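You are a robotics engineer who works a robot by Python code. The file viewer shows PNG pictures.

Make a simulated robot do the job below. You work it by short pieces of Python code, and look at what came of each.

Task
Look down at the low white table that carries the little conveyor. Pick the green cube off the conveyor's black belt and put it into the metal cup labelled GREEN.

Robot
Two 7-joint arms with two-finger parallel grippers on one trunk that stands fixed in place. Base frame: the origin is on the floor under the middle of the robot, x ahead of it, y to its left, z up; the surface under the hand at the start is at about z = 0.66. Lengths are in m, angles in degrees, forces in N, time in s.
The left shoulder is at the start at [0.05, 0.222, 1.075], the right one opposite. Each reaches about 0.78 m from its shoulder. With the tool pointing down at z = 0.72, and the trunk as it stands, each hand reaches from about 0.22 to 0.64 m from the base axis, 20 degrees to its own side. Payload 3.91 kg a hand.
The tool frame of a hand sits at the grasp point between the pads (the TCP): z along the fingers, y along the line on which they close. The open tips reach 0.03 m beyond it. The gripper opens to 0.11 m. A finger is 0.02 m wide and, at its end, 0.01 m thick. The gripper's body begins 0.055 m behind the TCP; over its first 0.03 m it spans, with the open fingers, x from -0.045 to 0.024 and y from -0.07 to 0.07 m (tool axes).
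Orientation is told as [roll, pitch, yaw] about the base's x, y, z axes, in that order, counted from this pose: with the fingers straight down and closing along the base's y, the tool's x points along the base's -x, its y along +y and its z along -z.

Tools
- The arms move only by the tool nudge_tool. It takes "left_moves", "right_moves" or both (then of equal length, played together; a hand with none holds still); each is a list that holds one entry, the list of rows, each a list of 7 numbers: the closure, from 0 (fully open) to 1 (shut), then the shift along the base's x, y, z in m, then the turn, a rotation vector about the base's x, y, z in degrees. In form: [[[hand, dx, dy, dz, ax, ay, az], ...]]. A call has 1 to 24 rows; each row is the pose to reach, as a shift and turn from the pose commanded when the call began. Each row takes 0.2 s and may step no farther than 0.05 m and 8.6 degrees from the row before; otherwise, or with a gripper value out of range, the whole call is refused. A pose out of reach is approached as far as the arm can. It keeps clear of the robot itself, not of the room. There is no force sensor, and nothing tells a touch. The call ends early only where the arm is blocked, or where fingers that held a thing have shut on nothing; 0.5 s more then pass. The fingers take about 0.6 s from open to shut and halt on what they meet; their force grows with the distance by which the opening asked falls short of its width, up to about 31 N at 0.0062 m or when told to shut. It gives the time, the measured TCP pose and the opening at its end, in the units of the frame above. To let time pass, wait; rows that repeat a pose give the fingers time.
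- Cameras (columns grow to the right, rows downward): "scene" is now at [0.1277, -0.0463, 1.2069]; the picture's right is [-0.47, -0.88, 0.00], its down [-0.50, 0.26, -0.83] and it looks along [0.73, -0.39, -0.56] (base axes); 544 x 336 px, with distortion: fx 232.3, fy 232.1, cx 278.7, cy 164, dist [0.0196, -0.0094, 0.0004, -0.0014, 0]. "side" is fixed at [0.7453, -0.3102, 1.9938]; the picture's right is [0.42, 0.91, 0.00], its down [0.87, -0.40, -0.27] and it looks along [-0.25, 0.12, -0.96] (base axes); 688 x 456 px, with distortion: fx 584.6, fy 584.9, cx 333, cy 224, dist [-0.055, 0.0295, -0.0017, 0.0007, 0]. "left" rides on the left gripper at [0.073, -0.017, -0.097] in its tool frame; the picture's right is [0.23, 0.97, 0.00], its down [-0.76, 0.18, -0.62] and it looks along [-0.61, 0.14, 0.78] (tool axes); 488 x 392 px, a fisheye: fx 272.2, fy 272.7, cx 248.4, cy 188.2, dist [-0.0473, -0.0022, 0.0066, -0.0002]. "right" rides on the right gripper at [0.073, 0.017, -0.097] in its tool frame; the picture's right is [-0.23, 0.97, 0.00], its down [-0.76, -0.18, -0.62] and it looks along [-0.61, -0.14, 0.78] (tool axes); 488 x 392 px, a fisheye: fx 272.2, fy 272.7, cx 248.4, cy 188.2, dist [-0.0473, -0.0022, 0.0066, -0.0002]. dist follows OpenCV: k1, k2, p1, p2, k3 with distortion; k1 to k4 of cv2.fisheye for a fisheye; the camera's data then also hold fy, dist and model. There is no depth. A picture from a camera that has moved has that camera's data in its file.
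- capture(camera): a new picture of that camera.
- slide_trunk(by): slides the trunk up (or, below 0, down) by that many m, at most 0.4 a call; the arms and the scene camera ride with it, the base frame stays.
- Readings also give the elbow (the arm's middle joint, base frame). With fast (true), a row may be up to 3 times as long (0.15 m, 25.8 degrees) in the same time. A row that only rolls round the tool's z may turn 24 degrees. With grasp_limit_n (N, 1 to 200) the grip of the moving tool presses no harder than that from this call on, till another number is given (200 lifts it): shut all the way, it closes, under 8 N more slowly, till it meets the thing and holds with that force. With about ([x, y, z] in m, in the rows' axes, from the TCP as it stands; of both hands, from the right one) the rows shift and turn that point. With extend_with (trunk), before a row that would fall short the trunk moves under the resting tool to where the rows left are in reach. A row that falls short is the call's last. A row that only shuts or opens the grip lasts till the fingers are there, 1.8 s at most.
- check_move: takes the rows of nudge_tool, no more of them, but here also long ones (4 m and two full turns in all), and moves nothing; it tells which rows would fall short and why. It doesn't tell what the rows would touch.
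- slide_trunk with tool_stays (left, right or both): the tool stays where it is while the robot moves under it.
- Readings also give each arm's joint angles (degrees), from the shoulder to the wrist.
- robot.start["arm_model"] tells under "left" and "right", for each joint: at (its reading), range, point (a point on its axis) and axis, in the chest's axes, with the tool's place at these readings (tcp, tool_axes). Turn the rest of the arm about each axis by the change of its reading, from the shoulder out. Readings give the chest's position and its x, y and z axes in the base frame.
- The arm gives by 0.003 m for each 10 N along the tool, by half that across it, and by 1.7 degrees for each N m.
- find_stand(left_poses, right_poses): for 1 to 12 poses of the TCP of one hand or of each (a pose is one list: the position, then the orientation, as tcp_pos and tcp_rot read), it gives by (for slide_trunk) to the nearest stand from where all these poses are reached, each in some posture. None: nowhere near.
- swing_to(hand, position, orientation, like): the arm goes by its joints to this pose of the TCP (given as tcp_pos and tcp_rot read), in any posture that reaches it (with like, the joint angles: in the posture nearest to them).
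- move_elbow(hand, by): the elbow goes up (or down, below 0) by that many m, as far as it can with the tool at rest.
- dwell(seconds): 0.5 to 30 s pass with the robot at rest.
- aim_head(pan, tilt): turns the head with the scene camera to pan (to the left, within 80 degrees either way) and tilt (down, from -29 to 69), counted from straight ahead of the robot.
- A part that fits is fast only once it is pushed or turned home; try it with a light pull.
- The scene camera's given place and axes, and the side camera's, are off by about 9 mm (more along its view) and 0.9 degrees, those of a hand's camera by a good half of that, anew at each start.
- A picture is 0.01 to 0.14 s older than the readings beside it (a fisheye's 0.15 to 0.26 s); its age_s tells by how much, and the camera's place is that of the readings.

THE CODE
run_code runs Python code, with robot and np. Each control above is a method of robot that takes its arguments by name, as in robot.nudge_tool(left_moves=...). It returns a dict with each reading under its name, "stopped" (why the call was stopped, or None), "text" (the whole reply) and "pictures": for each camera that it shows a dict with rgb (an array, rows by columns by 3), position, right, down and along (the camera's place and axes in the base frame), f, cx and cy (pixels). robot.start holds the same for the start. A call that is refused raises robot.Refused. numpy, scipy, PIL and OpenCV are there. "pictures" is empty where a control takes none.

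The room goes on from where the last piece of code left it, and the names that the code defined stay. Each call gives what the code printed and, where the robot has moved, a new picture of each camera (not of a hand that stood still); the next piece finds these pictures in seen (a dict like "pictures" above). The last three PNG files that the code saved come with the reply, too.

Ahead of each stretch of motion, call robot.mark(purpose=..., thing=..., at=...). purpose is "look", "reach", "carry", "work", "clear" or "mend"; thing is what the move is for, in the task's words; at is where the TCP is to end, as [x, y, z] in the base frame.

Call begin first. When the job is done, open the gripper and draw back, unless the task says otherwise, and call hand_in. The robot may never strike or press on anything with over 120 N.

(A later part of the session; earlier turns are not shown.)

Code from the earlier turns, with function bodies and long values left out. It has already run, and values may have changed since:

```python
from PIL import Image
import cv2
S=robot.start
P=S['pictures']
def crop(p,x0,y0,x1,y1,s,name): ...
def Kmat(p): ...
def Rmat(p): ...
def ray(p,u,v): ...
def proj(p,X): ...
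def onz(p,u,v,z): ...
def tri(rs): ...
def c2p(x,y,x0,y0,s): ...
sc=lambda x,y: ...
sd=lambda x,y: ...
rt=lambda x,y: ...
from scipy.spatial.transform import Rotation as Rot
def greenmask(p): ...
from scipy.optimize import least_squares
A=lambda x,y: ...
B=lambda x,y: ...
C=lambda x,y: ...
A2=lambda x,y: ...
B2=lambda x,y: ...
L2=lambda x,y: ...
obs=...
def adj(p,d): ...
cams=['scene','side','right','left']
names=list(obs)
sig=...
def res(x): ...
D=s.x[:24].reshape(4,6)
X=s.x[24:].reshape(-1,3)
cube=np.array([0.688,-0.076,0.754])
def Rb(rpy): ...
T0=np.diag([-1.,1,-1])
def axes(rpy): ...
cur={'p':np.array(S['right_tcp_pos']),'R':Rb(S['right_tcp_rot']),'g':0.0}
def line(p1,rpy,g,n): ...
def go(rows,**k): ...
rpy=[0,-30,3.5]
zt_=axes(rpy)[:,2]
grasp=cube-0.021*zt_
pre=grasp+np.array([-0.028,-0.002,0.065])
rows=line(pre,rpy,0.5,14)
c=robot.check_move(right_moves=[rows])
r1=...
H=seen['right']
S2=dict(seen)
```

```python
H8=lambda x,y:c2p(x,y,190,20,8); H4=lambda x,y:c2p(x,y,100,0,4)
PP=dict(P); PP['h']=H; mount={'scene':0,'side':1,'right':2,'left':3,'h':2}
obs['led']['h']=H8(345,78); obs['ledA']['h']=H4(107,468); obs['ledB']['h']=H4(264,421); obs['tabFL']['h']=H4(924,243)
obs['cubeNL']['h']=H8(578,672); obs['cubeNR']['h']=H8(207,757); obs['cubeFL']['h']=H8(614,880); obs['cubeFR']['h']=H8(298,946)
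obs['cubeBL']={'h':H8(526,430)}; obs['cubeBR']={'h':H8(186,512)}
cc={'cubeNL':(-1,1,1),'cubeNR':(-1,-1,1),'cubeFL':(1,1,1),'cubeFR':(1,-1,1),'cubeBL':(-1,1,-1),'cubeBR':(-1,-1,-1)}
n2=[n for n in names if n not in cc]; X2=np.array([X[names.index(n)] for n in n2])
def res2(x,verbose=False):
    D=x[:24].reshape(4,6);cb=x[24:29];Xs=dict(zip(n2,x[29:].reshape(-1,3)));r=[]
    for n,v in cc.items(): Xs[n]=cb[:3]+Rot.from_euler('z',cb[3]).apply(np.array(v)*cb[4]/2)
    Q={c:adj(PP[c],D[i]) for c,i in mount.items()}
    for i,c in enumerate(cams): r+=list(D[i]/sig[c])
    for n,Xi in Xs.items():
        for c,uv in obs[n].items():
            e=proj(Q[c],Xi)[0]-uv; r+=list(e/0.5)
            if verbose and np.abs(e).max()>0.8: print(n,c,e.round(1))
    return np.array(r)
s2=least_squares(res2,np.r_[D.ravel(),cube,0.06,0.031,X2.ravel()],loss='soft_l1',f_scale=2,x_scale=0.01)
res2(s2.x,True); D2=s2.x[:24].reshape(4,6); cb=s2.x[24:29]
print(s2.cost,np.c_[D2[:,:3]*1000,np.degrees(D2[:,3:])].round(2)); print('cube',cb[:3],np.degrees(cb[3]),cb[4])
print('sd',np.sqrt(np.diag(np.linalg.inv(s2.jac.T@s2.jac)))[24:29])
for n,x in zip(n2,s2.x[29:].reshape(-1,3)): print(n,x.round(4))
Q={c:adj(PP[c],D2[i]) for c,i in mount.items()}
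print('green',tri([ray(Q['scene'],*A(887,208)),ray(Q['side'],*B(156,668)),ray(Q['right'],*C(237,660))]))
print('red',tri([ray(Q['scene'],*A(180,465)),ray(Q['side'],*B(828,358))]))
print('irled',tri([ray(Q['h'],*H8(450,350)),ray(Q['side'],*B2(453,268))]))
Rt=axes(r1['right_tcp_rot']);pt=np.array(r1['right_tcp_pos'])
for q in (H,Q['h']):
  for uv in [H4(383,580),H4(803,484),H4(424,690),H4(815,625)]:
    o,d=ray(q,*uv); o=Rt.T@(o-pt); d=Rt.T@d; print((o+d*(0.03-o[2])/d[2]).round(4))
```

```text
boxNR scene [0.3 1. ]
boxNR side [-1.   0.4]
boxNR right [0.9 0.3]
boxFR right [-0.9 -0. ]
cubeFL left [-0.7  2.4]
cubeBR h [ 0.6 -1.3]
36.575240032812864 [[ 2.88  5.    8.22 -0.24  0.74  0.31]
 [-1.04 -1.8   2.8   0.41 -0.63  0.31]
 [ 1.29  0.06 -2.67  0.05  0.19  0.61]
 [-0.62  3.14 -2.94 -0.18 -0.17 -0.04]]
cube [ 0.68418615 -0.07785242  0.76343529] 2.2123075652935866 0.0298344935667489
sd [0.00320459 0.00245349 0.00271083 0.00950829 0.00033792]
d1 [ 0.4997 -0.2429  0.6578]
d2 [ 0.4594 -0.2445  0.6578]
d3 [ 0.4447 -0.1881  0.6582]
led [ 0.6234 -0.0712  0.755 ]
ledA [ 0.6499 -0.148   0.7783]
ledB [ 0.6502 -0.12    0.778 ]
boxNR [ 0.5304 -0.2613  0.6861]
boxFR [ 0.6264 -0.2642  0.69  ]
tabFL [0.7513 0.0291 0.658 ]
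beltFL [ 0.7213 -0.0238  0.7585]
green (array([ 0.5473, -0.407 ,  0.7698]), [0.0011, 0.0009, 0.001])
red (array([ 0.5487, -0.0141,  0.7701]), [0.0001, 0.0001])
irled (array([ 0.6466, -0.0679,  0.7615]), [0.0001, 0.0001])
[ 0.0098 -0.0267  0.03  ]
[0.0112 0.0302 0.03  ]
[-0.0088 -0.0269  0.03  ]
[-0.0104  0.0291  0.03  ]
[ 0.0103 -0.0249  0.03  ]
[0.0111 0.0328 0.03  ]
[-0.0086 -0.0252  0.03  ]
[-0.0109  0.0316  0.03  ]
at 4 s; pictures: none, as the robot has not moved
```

```python
tips=[(H4(383,580),[0.01,-0.0275,0.03]),(H4(803,484),[0.01,0.0275,0.03]),(H4(424,690),[-0.01,-0.0275,0.03]),(H4(815,625),[-0.01,0.0275,0.03])]
def res3(x):
    q=adj(H,x[12:18]); r=[]
    for uv,t in tips: r+=list((proj(q,pt+Rt@np.array(t))[0]-uv)/np.array([1.0,2.5]))
    return np.r_[res2(x),r,(x[31]-0.66)/0.004]
s3=least_squares(res3,s2.x,loss='soft_l1',f_scale=2,x_scale=0.01)
D3=s3.x[:24].reshape(4,6); cb=s3.x[24:29]
print(s3.cost,np.c_[D3[:,:3]*1000,np.degrees(D3[:,3:])].round(2)); print('cube',cb[:3],np.degrees(cb[3]),cb[4]); print(res3(s3.x)[-9:].round(1))
for n,x in zip(n2,s3.x[29:].reshape(-1,3)): print(n,x.round(4))
Q={c:adj(PP[c],D3[i]) for c,i in mount.items()}
gc=tri([ray(Q['scene'],*A(887,208)),ray(Q['side'],*B(156,668)),ray(Q['right'],*C(237,660))]);print('green',gc)
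print('pins',tri([ray(Q['h'],*H8(78,525)),ray(Q['left'],*L2(350,428))]))
rpy=[0,-30,2.5]; zt_=axes(rpy)[:,2]
grasp=cb[:3]+np.array([-0.009,0,0.0215])
print(grasp,'lowest tip',(grasp+axes(rpy)@[0.01,0,0.03]),(grasp+axes(rpy)@[-0.01,0,0.03]),'belt',cb[2]-cb[4]/2,'cam',grasp+axes(rpy)@[0.073,0.017,-0.097])
rows=line(grasp,rpy,0.54,7); print(robot.check_move(right_moves=[rows])['text'])
crop(P['scene'],320,30,440,170,7,'a.png')
crop(S2['scene'],175,50,295,210,6,'b.png')
```

```text
42.9156705207741 [[ 3.790e+00  4.480e+00  1.153e+01 -1.600e-01  8.200e-01  3.700e-01]
 [-1.830e+00 -5.900e-01  1.340e+00  2.500e-01 -6.600e-01  4.100e-01]
 [-2.180e+00  2.000e-02  1.780e+00 -1.400e-01  2.600e-01  7.700e-01]
 [-2.110e+00  3.670e+00 -2.430e+00 -2.500e-01 -3.600e-01 -1.000e-02]]
cube [ 0.68805457 -0.08138367  0.76195926] 2.0857997132901254 0.029826572335441913
[ 0.1 -0.3 -2.1  0.4  1.5  0.6 -0.  -0.7 -0.9]
d1 [ 0.5031 -0.2466  0.6564]
d2 [ 0.4628 -0.248   0.6558]
d3 [ 0.4483 -0.1916  0.6559]
led [ 0.6274 -0.0746  0.7532]
ledA [ 0.6537 -0.1514  0.7766]
ledB [ 0.6539 -0.1235  0.7764]
boxNR [ 0.5338 -0.2649  0.684 ]
boxFR [ 0.6299 -0.268   0.6881]
tabFL [0.7556 0.0257 0.6569]
beltFL [ 0.7253 -0.0272  0.7571]
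green (array([ 0.5501, -0.4108,  0.7681]), [0.0014, 0.0011, 0.0015])
pins (array([ 0.6402, -0.0984,  0.7802]), [0.0008, 0.0008])
[ 0.67905457 -0.08138367  0.78345926] lowest tip [ 0.68538828 -0.08110713  0.7524785 ] [ 0.70269231 -0.08035162  0.7624785 ] belt 0.7470459720210475 cam [ 0.56669952 -0.069273    0.83096372]
every row is in reach
at 4 s; pictures: scene, side, a.png, b.png
```

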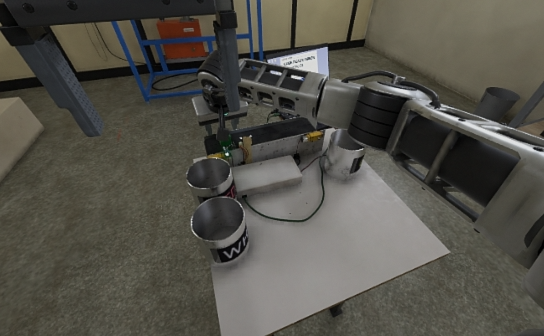

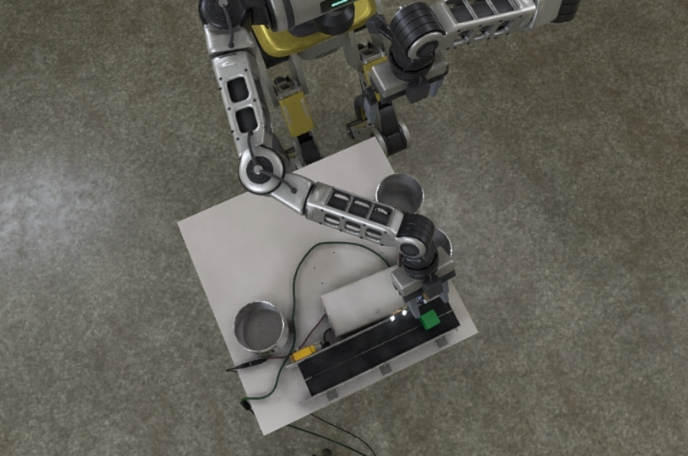

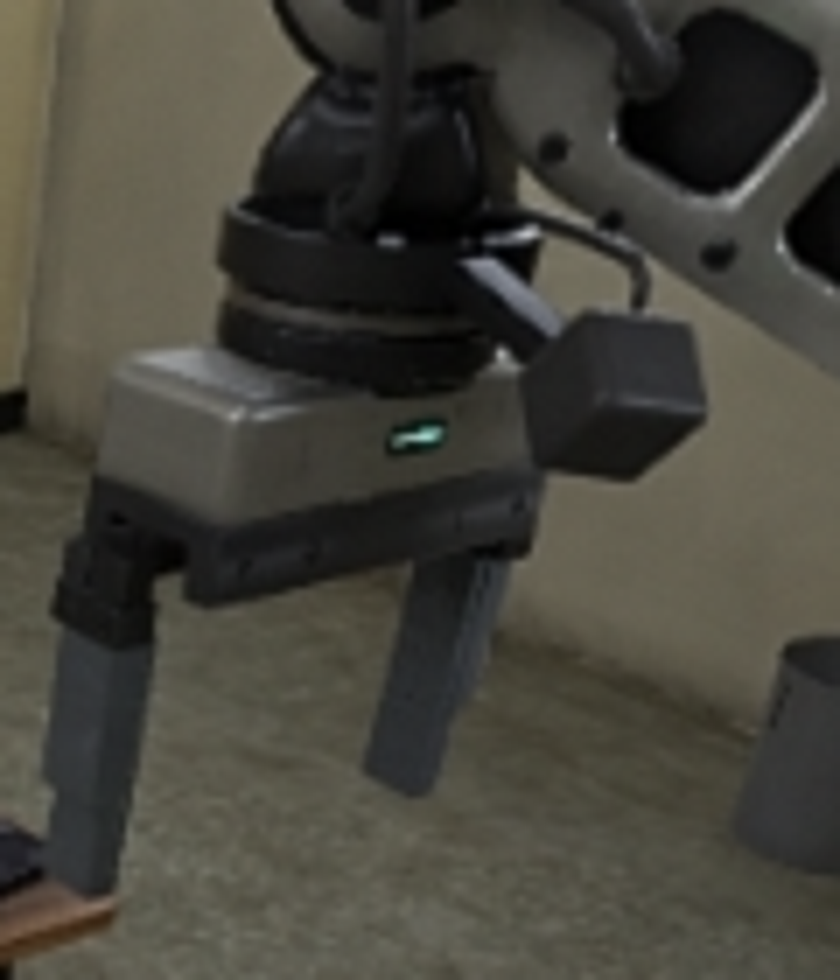

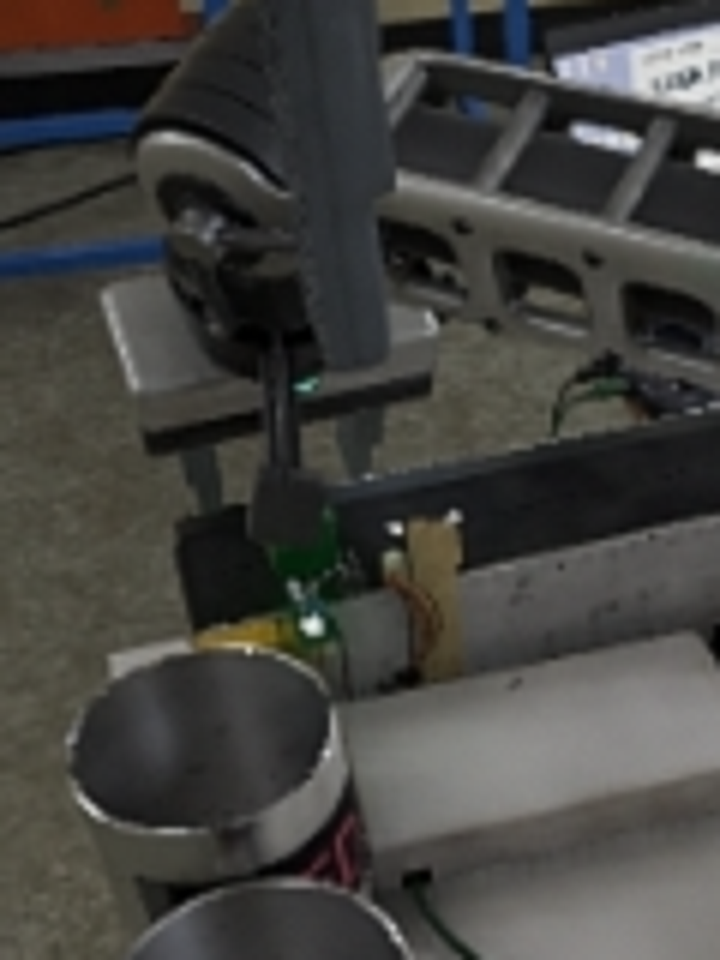

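```python
grasp=np.array([0.6785,-0.081,0.7828])
robot.mark(purpose='reach',thing='green cube',at=list(map(float,grasp)))
r2=go(line(grasp,rpy,0.5,6))
```

```text
clock: 5.9
left_tcp_pos: [0.3416, -0.0078, 1.0853]
left_tcp_rot: [0.0, 0.0, 0.0]
left_grip_width: 0.1099
left_joint angles: [111.6, 12.4, -75.1, 95.9, -66.0, 106.0, -90.2]
left_elbow: [0.321, 0.2684, 1.1883]
right_tcp_pos: [0.6763, -0.0811, 0.7832]
right_tcp_rot: [-0.3, -30.1, 2.2]
right_grip_width: 0.055
right_joint angles: [72.4, 4.9, -77.7, 39.9, -127.7, 58.4, -141.8]
right_elbow: [0.3362, -0.2315, 0.988]
right joints allow a turn about the tool's z of: [330.0, -30.0]
trunk travel left (down, up): [-0.317, 0.165]
chest position: [0.0012, 0.0006, 1.0745]
chest axes: [[1.0, 0.0, 0.0], [0.0, 1.0, -0.0001], [0.0, 0.0001, 1.0]]
head pan, tilt: [-20.0, 43.9]
at 6 s; pictures: scene, right, side
```

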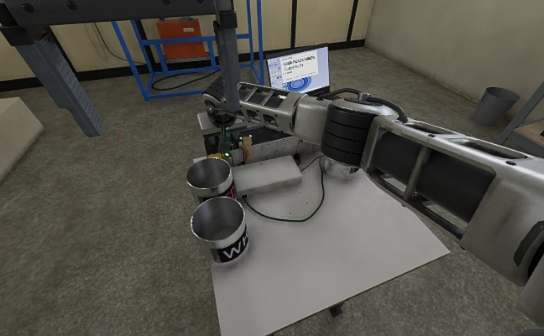

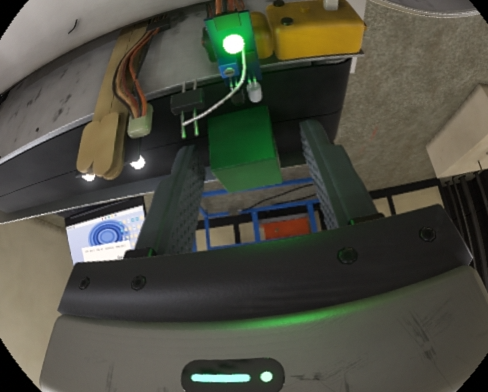

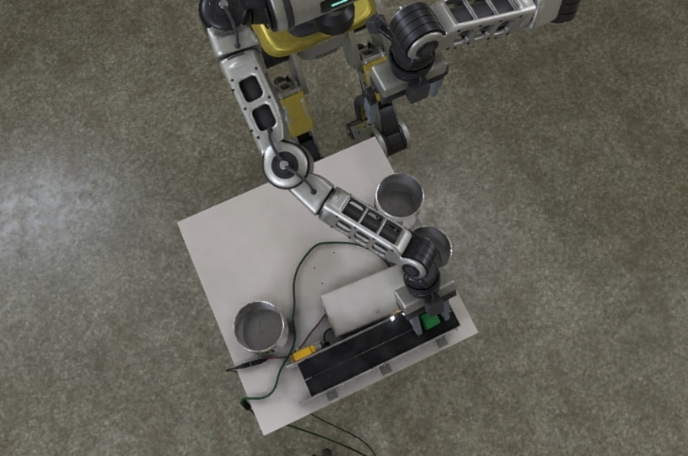

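```python
H2=seen['right']; q=adj(H2,D3[2])
im=np.array(Image.fromarray(H2['rgb']).crop((150,80,350,240)).resize((1200,960),Image.BICUBIC))
for n,v in cc.items():
    uv=proj(q,cb[:3]+Rot.from_euler('z',cb[3]).apply(np.array(v)*cb[4]/2))[0]
    cv2.circle(im,(int((uv[0]-150+.5)*6),int((uv[1]-80+.5)*6)),4,(255,0,0),-1)
Image.fromarray(im).save('a.png')
# cup size
g=gc[0]
print([np.linalg.norm((onz(Q['right'],*C(*uv),g[2])-g)[:2]).round(4) for uv in [(95,660),(380,655),(237,542),(237,778)]])
from scipy.interpolate import CubicSpline, PchipInterpolator
def curve(pts,rpys,g,n):
    pts=np.array([cur['p']]+list(pts)); rv=np.array([np.zeros(3)]+[(Rb(r)*cur['R'].inv()).as_rotvec(degrees=True) for r in rpys])
    u=np.r_[0,np.cumsum(np.linalg.norm(np.diff(pts,axis=0),axis=1))]; u/=u[-1]
    f=PchipInterpolator(u,np.c_[pts-cur['p'],rv]); rows=[]
    for i in range(1,n+1):
        t=i/n; rows.append([g]+list(map(float,f(t*t*(3-2*t)))))
    return rows
rows=curve([[0.672,-0.081,0.83],[0.65,-0.125,0.872],[0.575,-0.36,0.872],[0.55,-0.41,0.845]],[[0,-30,2.5],[0,-26,2.2],[0,-5,0.4],[0,0,0]],1.0,16)
print(robot.check_move(right_moves=[rows+[[1.0]+list(np.array([0.55,-0.41,0.725])-cur['p'])+rows[-1][4:]]])['text'])
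print((np.array(rows)[:,1:4]+cur['p']).round(3))
```

```text
[np.float64(0.0504), np.float64(0.0514), np.float64(0.049), np.float64(0.0526)]
right hand would fall short: row 17 (row 17: joint 7 at its end (1 is at the shoulder); short by 0.074 m and 0.0 degrees; another posture of the arm reaches the last pose; with extend_with the robot looks for a place from which the rows are in reach)
[[ 0.678 -0.081  0.788]
 [ 0.677 -0.081  0.803]
 [ 0.674 -0.081  0.823]
 [ 0.667 -0.087  0.846]
 [ 0.655 -0.112  0.869]
 [ 0.643 -0.142  0.872]
 [ 0.632 -0.176  0.872]
 [ 0.621 -0.214  0.872]
 [ 0.609 -0.254  0.872]
 [ 0.598 -0.293  0.872]
 [ 0.587 -0.328  0.872]
 [ 0.576 -0.357  0.872]
 [ 0.566 -0.379  0.866]
 [ 0.558 -0.396  0.855]
 [ 0.552 -0.406  0.848]
 [ 0.55  -0.41   0.845]]
at 6 s; pictures: scene, side, a.png
```

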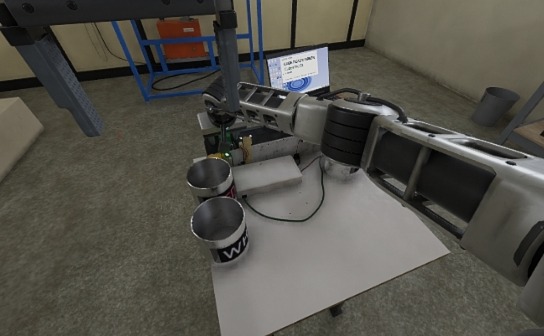

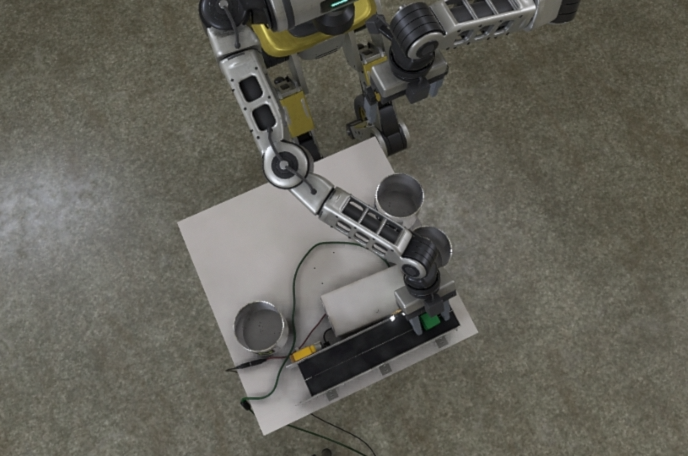

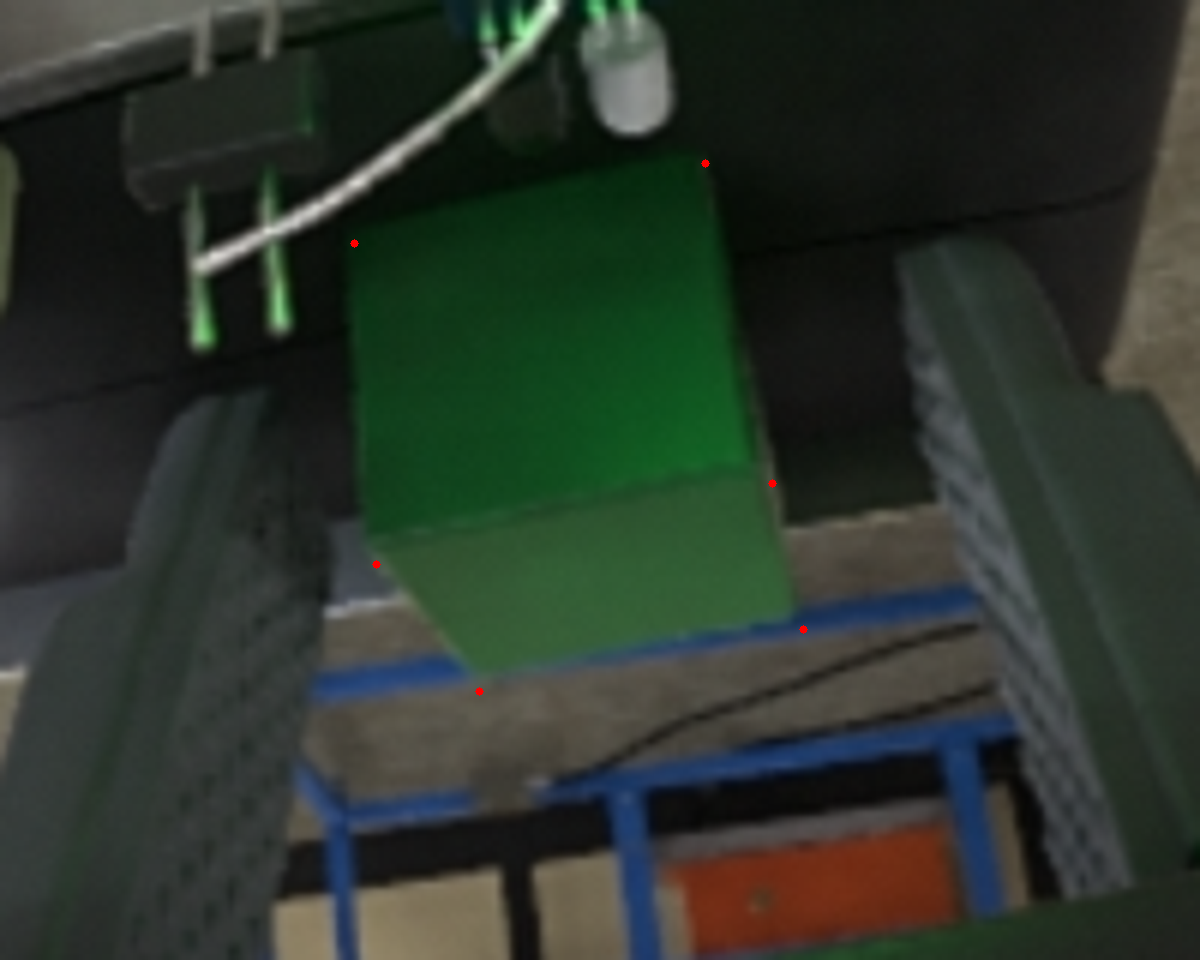

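```python
def plan(yaw,pit=0):
    rows=curve([[0.672,-0.081,0.83],[0.65,-0.125,0.868],[0.575,-0.36,0.868],[0.55,-0.41,0.845]],[[0,-30,2.5],[0,-26,2.5+0.12*yaw],[0,pit-5,0.85*yaw],[0,pit,yaw]],1.0,16)
    ext=[[1.0]+list(np.array([0.55,-0.41,z])-cur['p'])+rows[-1][4:] for z in (0.82,0.79,0.76,0.74,0.722)]
    return rows,ext
for yaw in (-10,-20,-30):
    a,b=plan(yaw); print(yaw,robot.check_move(right_moves=[a+b])['text'])
```

```text
-10 every row is in reach
-20 every row is in reach
-30 every row is in reach
at 6 s; pictures: scene, side
```

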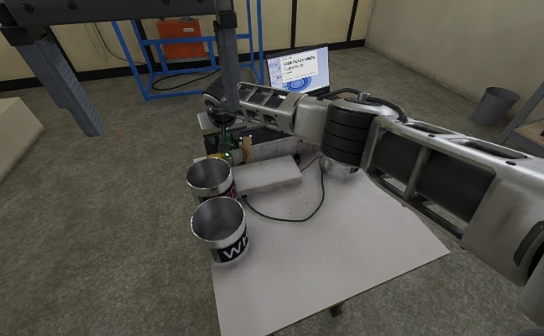

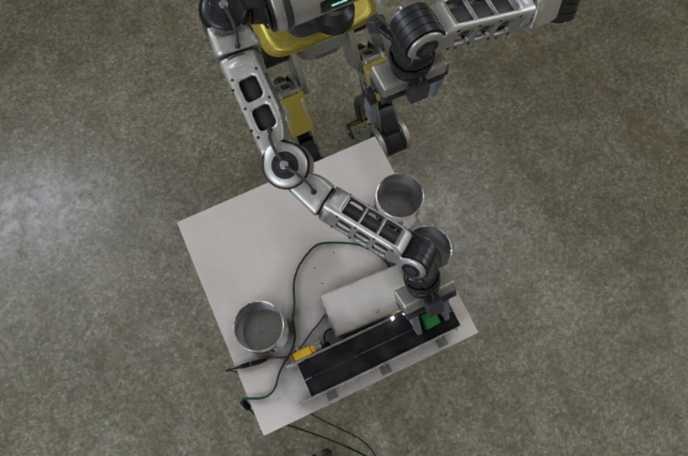

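```python
r3=go([[1.0,0,0,0,0,0,0]],grasp_limit_n=15)
if 0.025<r3['right_grip_width']<0.033:
    robot.mark(purpose='carry',thing='green cube',at=[0.55,-0.41,0.725])
    r4=go(plan(-20)[0])
```

```text
clock: 7.5
left_tcp_pos: [0.3415, -0.0078, 1.0852]
left_tcp_rot: [0.0, 0.0, 0.0]
left_grip_width: 0.1099
left_joint angles: [111.6, 12.4, -75.1, 95.9, -66.0, 106.0, -90.2]
left_elbow: [0.3235, 0.2666, 1.1857]
right_tcp_pos: [0.678, -0.0796, 0.7834]
right_tcp_rot: [-0.3, -30.2, 2.2]
right_grip_width: 0.0296
right_joint angles: [72.4, 5.0, -77.8, 40.1, -127.7, 58.5, -141.7]
right_elbow: [0.3354, -0.23, 0.9875]
right joints allow a turn about the tool's z of: [330.0, -30.0]
trunk travel left (down, up): [-0.317, 0.165]
chest position: [0.0012, 0.0006, 1.0744]
chest axes: [[1.0, 0.0, 0.0], [0.0, 1.0, 0.0], [0.0, 0.0, 1.0]]
head pan, tilt: [-20.0, 43.9]
clock: 11.2
left_tcp_pos: [0.3416, -0.0078, 1.0852]
left_tcp_rot: [0.0, 0.0, 0.0]
left_grip_width: 0.1099
left_joint angles: [111.4, 12.4, -75.2, 96.2, -66.2, 105.8, -90.1]
left_elbow: [0.3219, 0.2674, 1.1891]
right_tcp_pos: [0.5482, -0.4076, 0.8433]
right_tcp_rot: [0.0, -0.3, -20.0]
right_grip_width: 0.0296
right_joint angles: [74.6, 47.3, -68.5, 57.3, -104.3, 92.6, -152.3]
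right_elbow: [0.2604, -0.4269, 1.0275]
right joints allow a turn about the tool's z of: [330.0, -20.0]
trunk travel left (down, up): [-0.317, 0.165]
chest position: [0.0003, 0.0007, 1.0762]
chest axes: [[1.0, 0.0, -0.0001], [0.0, 1.0, -0.0001], [0.0001, 0.0001, 1.0]]
head pan, tilt: [-19.9, 43.9]
at 11 s; pictures: scene, right, side
```

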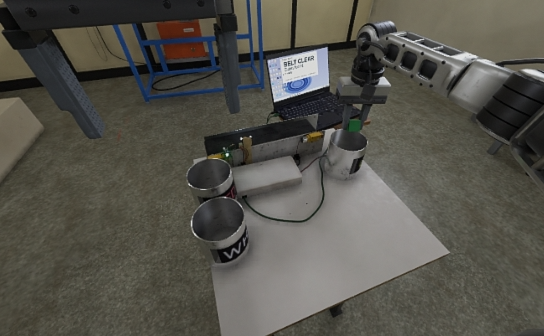

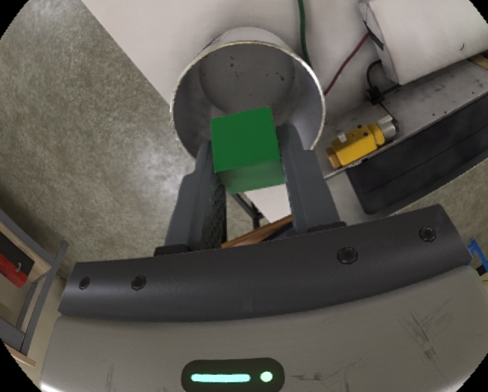

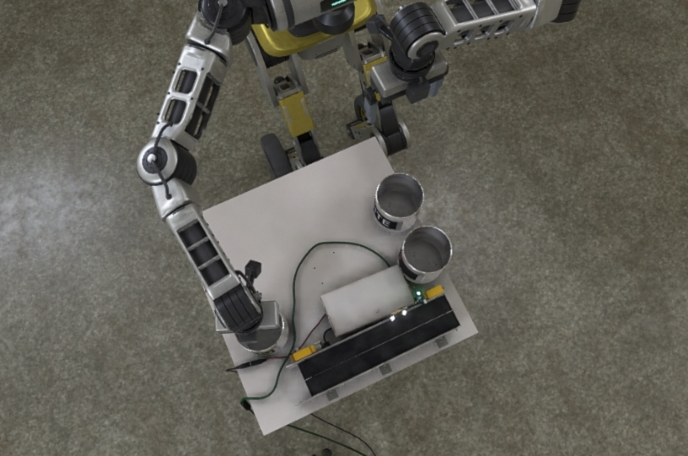

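```python
H3=seen['right']; q=adj(H3,D3[2])
im=np.array(Image.fromarray(H3['rgb']).crop((130,10,370,270)).resize((960,1040),Image.BICUBIC))
for a in np.linspace(0,2*np.pi,36,endpoint=False):
    uv=proj(q,g+0.053*np.array([np.cos(a),np.sin(a),0]))[0]
    cv2.circle(im,(int((uv[0]-130+.5)*4),int((uv[1]-10+.5)*4)),3,(255,0,0),-1)
Image.fromarray(im).save('a.png')
Rt=axes(r4['right_tcp_rot']);pt=np.array(r4['right_tcp_pos'])
for uv in [(155,249),(343,223),(183,177),(314,151),(165,246),(336,222)]:
    o,d=ray(q,*uv); o=Rt.T@(o-pt); d=Rt.T@d; print(uv,(o+d*(0.01-o[0])/d[0]).round(4))
```

```text
(155, 249) [ 0.01   -0.0326 -0.042 ]
(343, 223) [ 0.01    0.0287 -0.0441]
(183, 177) [ 0.01   -0.0292 -0.0021]
(314, 151) [ 0.01    0.0281 -0.003 ]
(165, 246) [ 0.01   -0.0288 -0.0412]
(336, 222) [ 0.01    0.0267 -0.0431]
at 11 s; pictures: a.png
```

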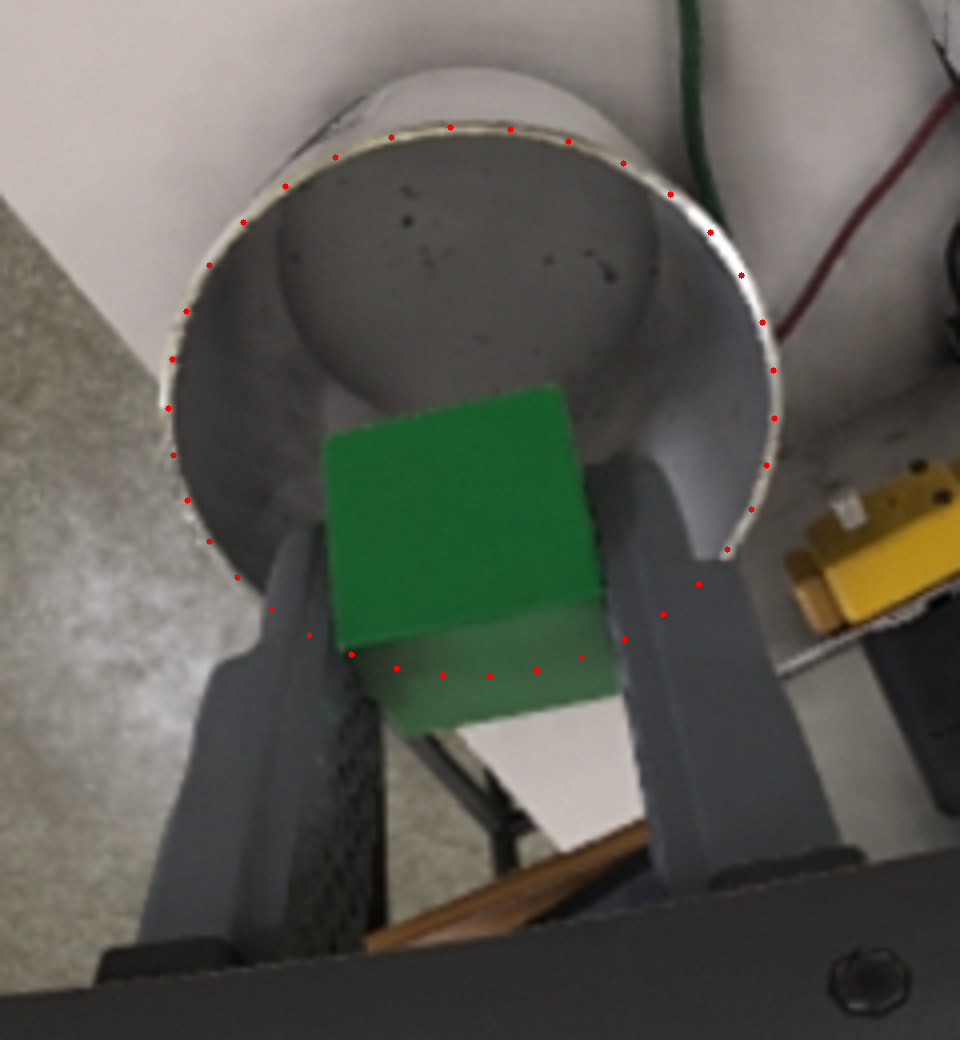

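```python
tgt=[0.5505,-0.411,0.723]
robot.mark(purpose='carry',thing='green cube',at=tgt)
rows=line(tgt,[0,0,-20],1.0,7)
r5=go(rows)
```

```text
clock: 13.1
left_tcp_pos: [0.3416, -0.0078, 1.0852]
left_tcp_rot: [0.0, 0.0, 0.0]
left_grip_width: 0.1099
left_joint angles: [111.4, 12.4, -75.2, 96.2, -66.2, 105.8, -90.1]
left_elbow: [0.3199, 0.2689, 1.1858]
right_tcp_pos: [0.5499, -0.4095, 0.7232]
right_tcp_rot: [-0.1, -0.3, -20.0]
right_grip_width: 0.0296
right_joint angles: [64.4, 40.6, -70.6, 44.7, -105.2, 77.7, -157.6]
right_elbow: [0.2694, -0.404, 0.978]
right joints allow a turn about the tool's z of: [330.0, -10.0]
trunk travel left (down, up): [-0.317, 0.165]
chest position: [0.0002, 0.0006, 1.0762]
chest axes: [[1.0, 0.0, 0.0], [0.0, 1.0, 0.0], [0.0, 0.0, 1.0]]
head pan, tilt: [-20.0, 43.9]
at 13 s; pictures: scene, right, side
```

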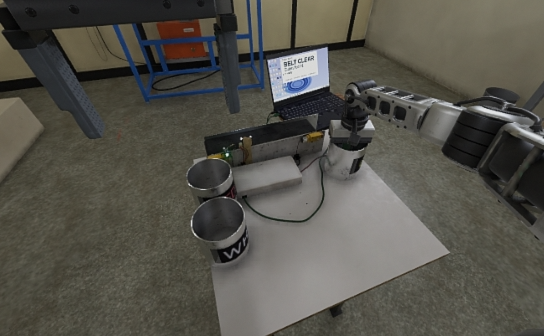

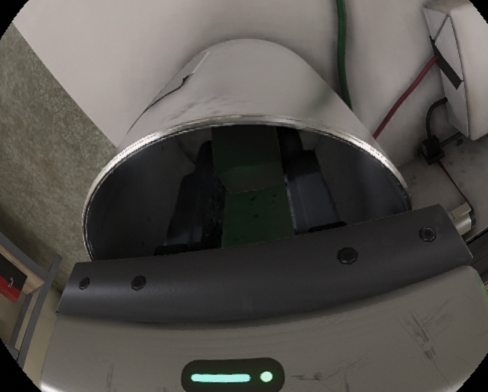

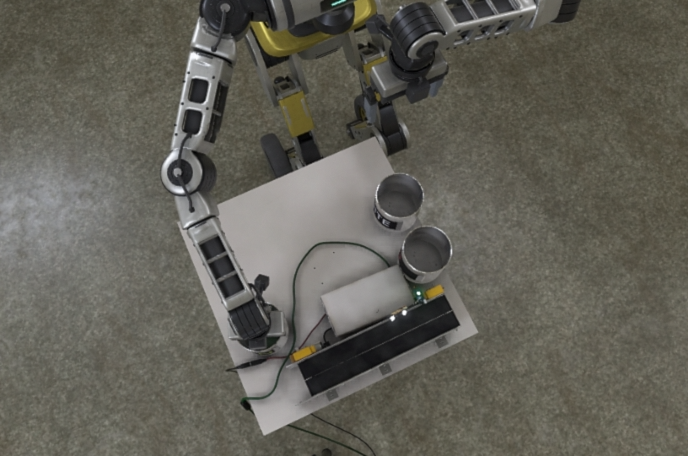

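```python
end=[0.525,-0.402,0.92]
rows=curve([[0.5505,-0.411,0.82],end],[[0,0,-20],[0,0,-20]],0.59,9)
zs=[r_[3]+cur['p'][2] for r_ in rows]
hi=[i for i,z in enumerate(zs) if z>0.85]
for k,i in enumerate(hi): rows[i][0]=0.59*(1-(k+1)/len(hi))
c=robot.check_move(right_moves=[rows]); print(c['text'],np.round(zs,3),[round(r_[0],2) for r_ in rows])
if 'every row' in c['text']:
    robot.mark(purpose='clear',thing='green cube',at=end)
    r6=go([[0.59,0,0,0,0,0,0]])
    if r6['right_grip_width']>0.04: r7=go(rows)
```

```text
every row is in reach [0.73  0.749 0.775 0.807 0.84  0.87  0.896 0.913 0.92 ] [0.59, 0.59, 0.59, 0.59, 0.59, 0.44, 0.29, 0.15, 0.0]
clock: 13.7
left_tcp_pos: [0.3415, -0.0078, 1.0852]
left_tcp_rot: [0.0, 0.0, 0.0]
left_grip_width: 0.1099
left_joint angles: [111.4, 12.4, -75.2, 96.2, -66.2, 105.8, -90.1]
left_elbow: [0.3225, 0.2661, 1.1879]
right_tcp_pos: [0.5498, -0.4095, 0.7231]
right_tcp_rot: [-0.1, -0.3, -20.0]
right_grip_width: 0.0456
right_joint angles: [64.4, 40.6, -70.6, 44.7, -105.2, 77.7, -157.6]
right_elbow: [0.2694, -0.404, 0.978]
right joints allow a turn about the tool's z of: [330.0, -10.0]
trunk travel left (down, up): [-0.317, 0.165]
chest position: [0.0002, 0.0006, 1.0762]
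chest axes: [[1.0, 0.0, 0.0], [0.0, 1.0, 0.0], [0.0, 0.0, 1.0]]
head pan, tilt: [-20.0, 43.9]
clock: 15.9
left_tcp_pos: [0.3415, -0.0078, 1.0853]
left_tcp_rot: [0.0, 0.0, 0.0]
left_grip_width: 0.1099
left_joint angles: [111.5, 12.4, -75.2, 96.1, -66.1, 105.9, -90.1]
left_elbow: [0.3215, 0.2637, 1.1907]
right_tcp_pos: [0.5232, -0.4012, 0.9206]
right_tcp_rot: [0.0, 0.0, -19.9]
right_grip_width: 0.1102
right_joint angles: [79.5, 52.2, -64.5, 68.2, -102.7, 103.4, -146.9]
right_elbow: [0.2472, -0.4462, 1.0478]
right joints allow a turn about the tool's z of: [320.0, -20.0]
trunk travel left (down, up): [-0.317, 0.165]
chest position: [0.0002, -0.0003, 1.075]
chest axes: [[1.0, 0.0, 0.0001], [0.0, 1.0, 0.0], [-0.0001, 0.0, 1.0]]
head pan, tilt: [-20.0, 43.9]
at 16 s; pictures: scene, right, side
```

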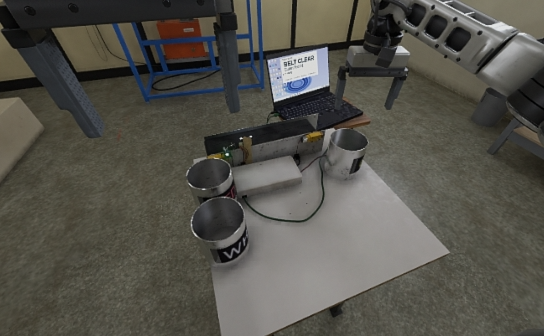

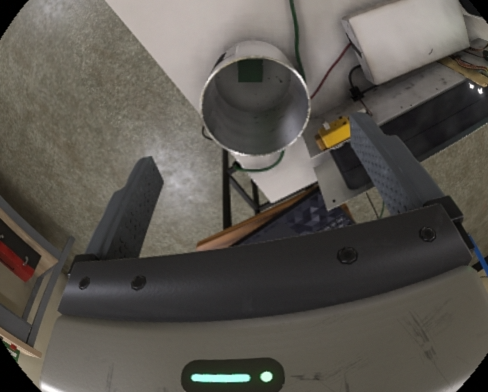

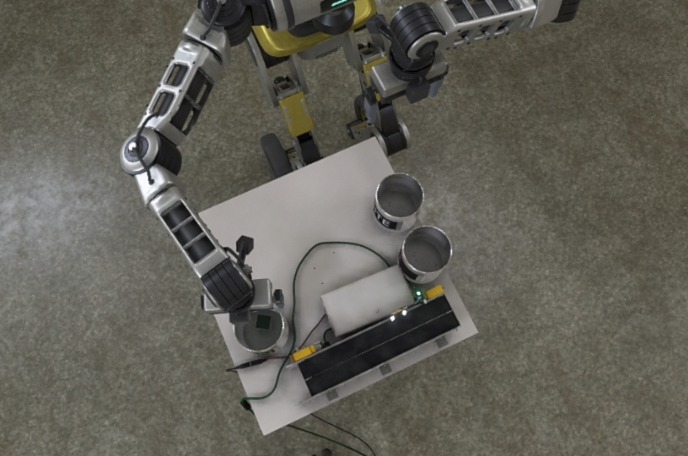

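Request:
hand_in()

```text
Handed in.
```

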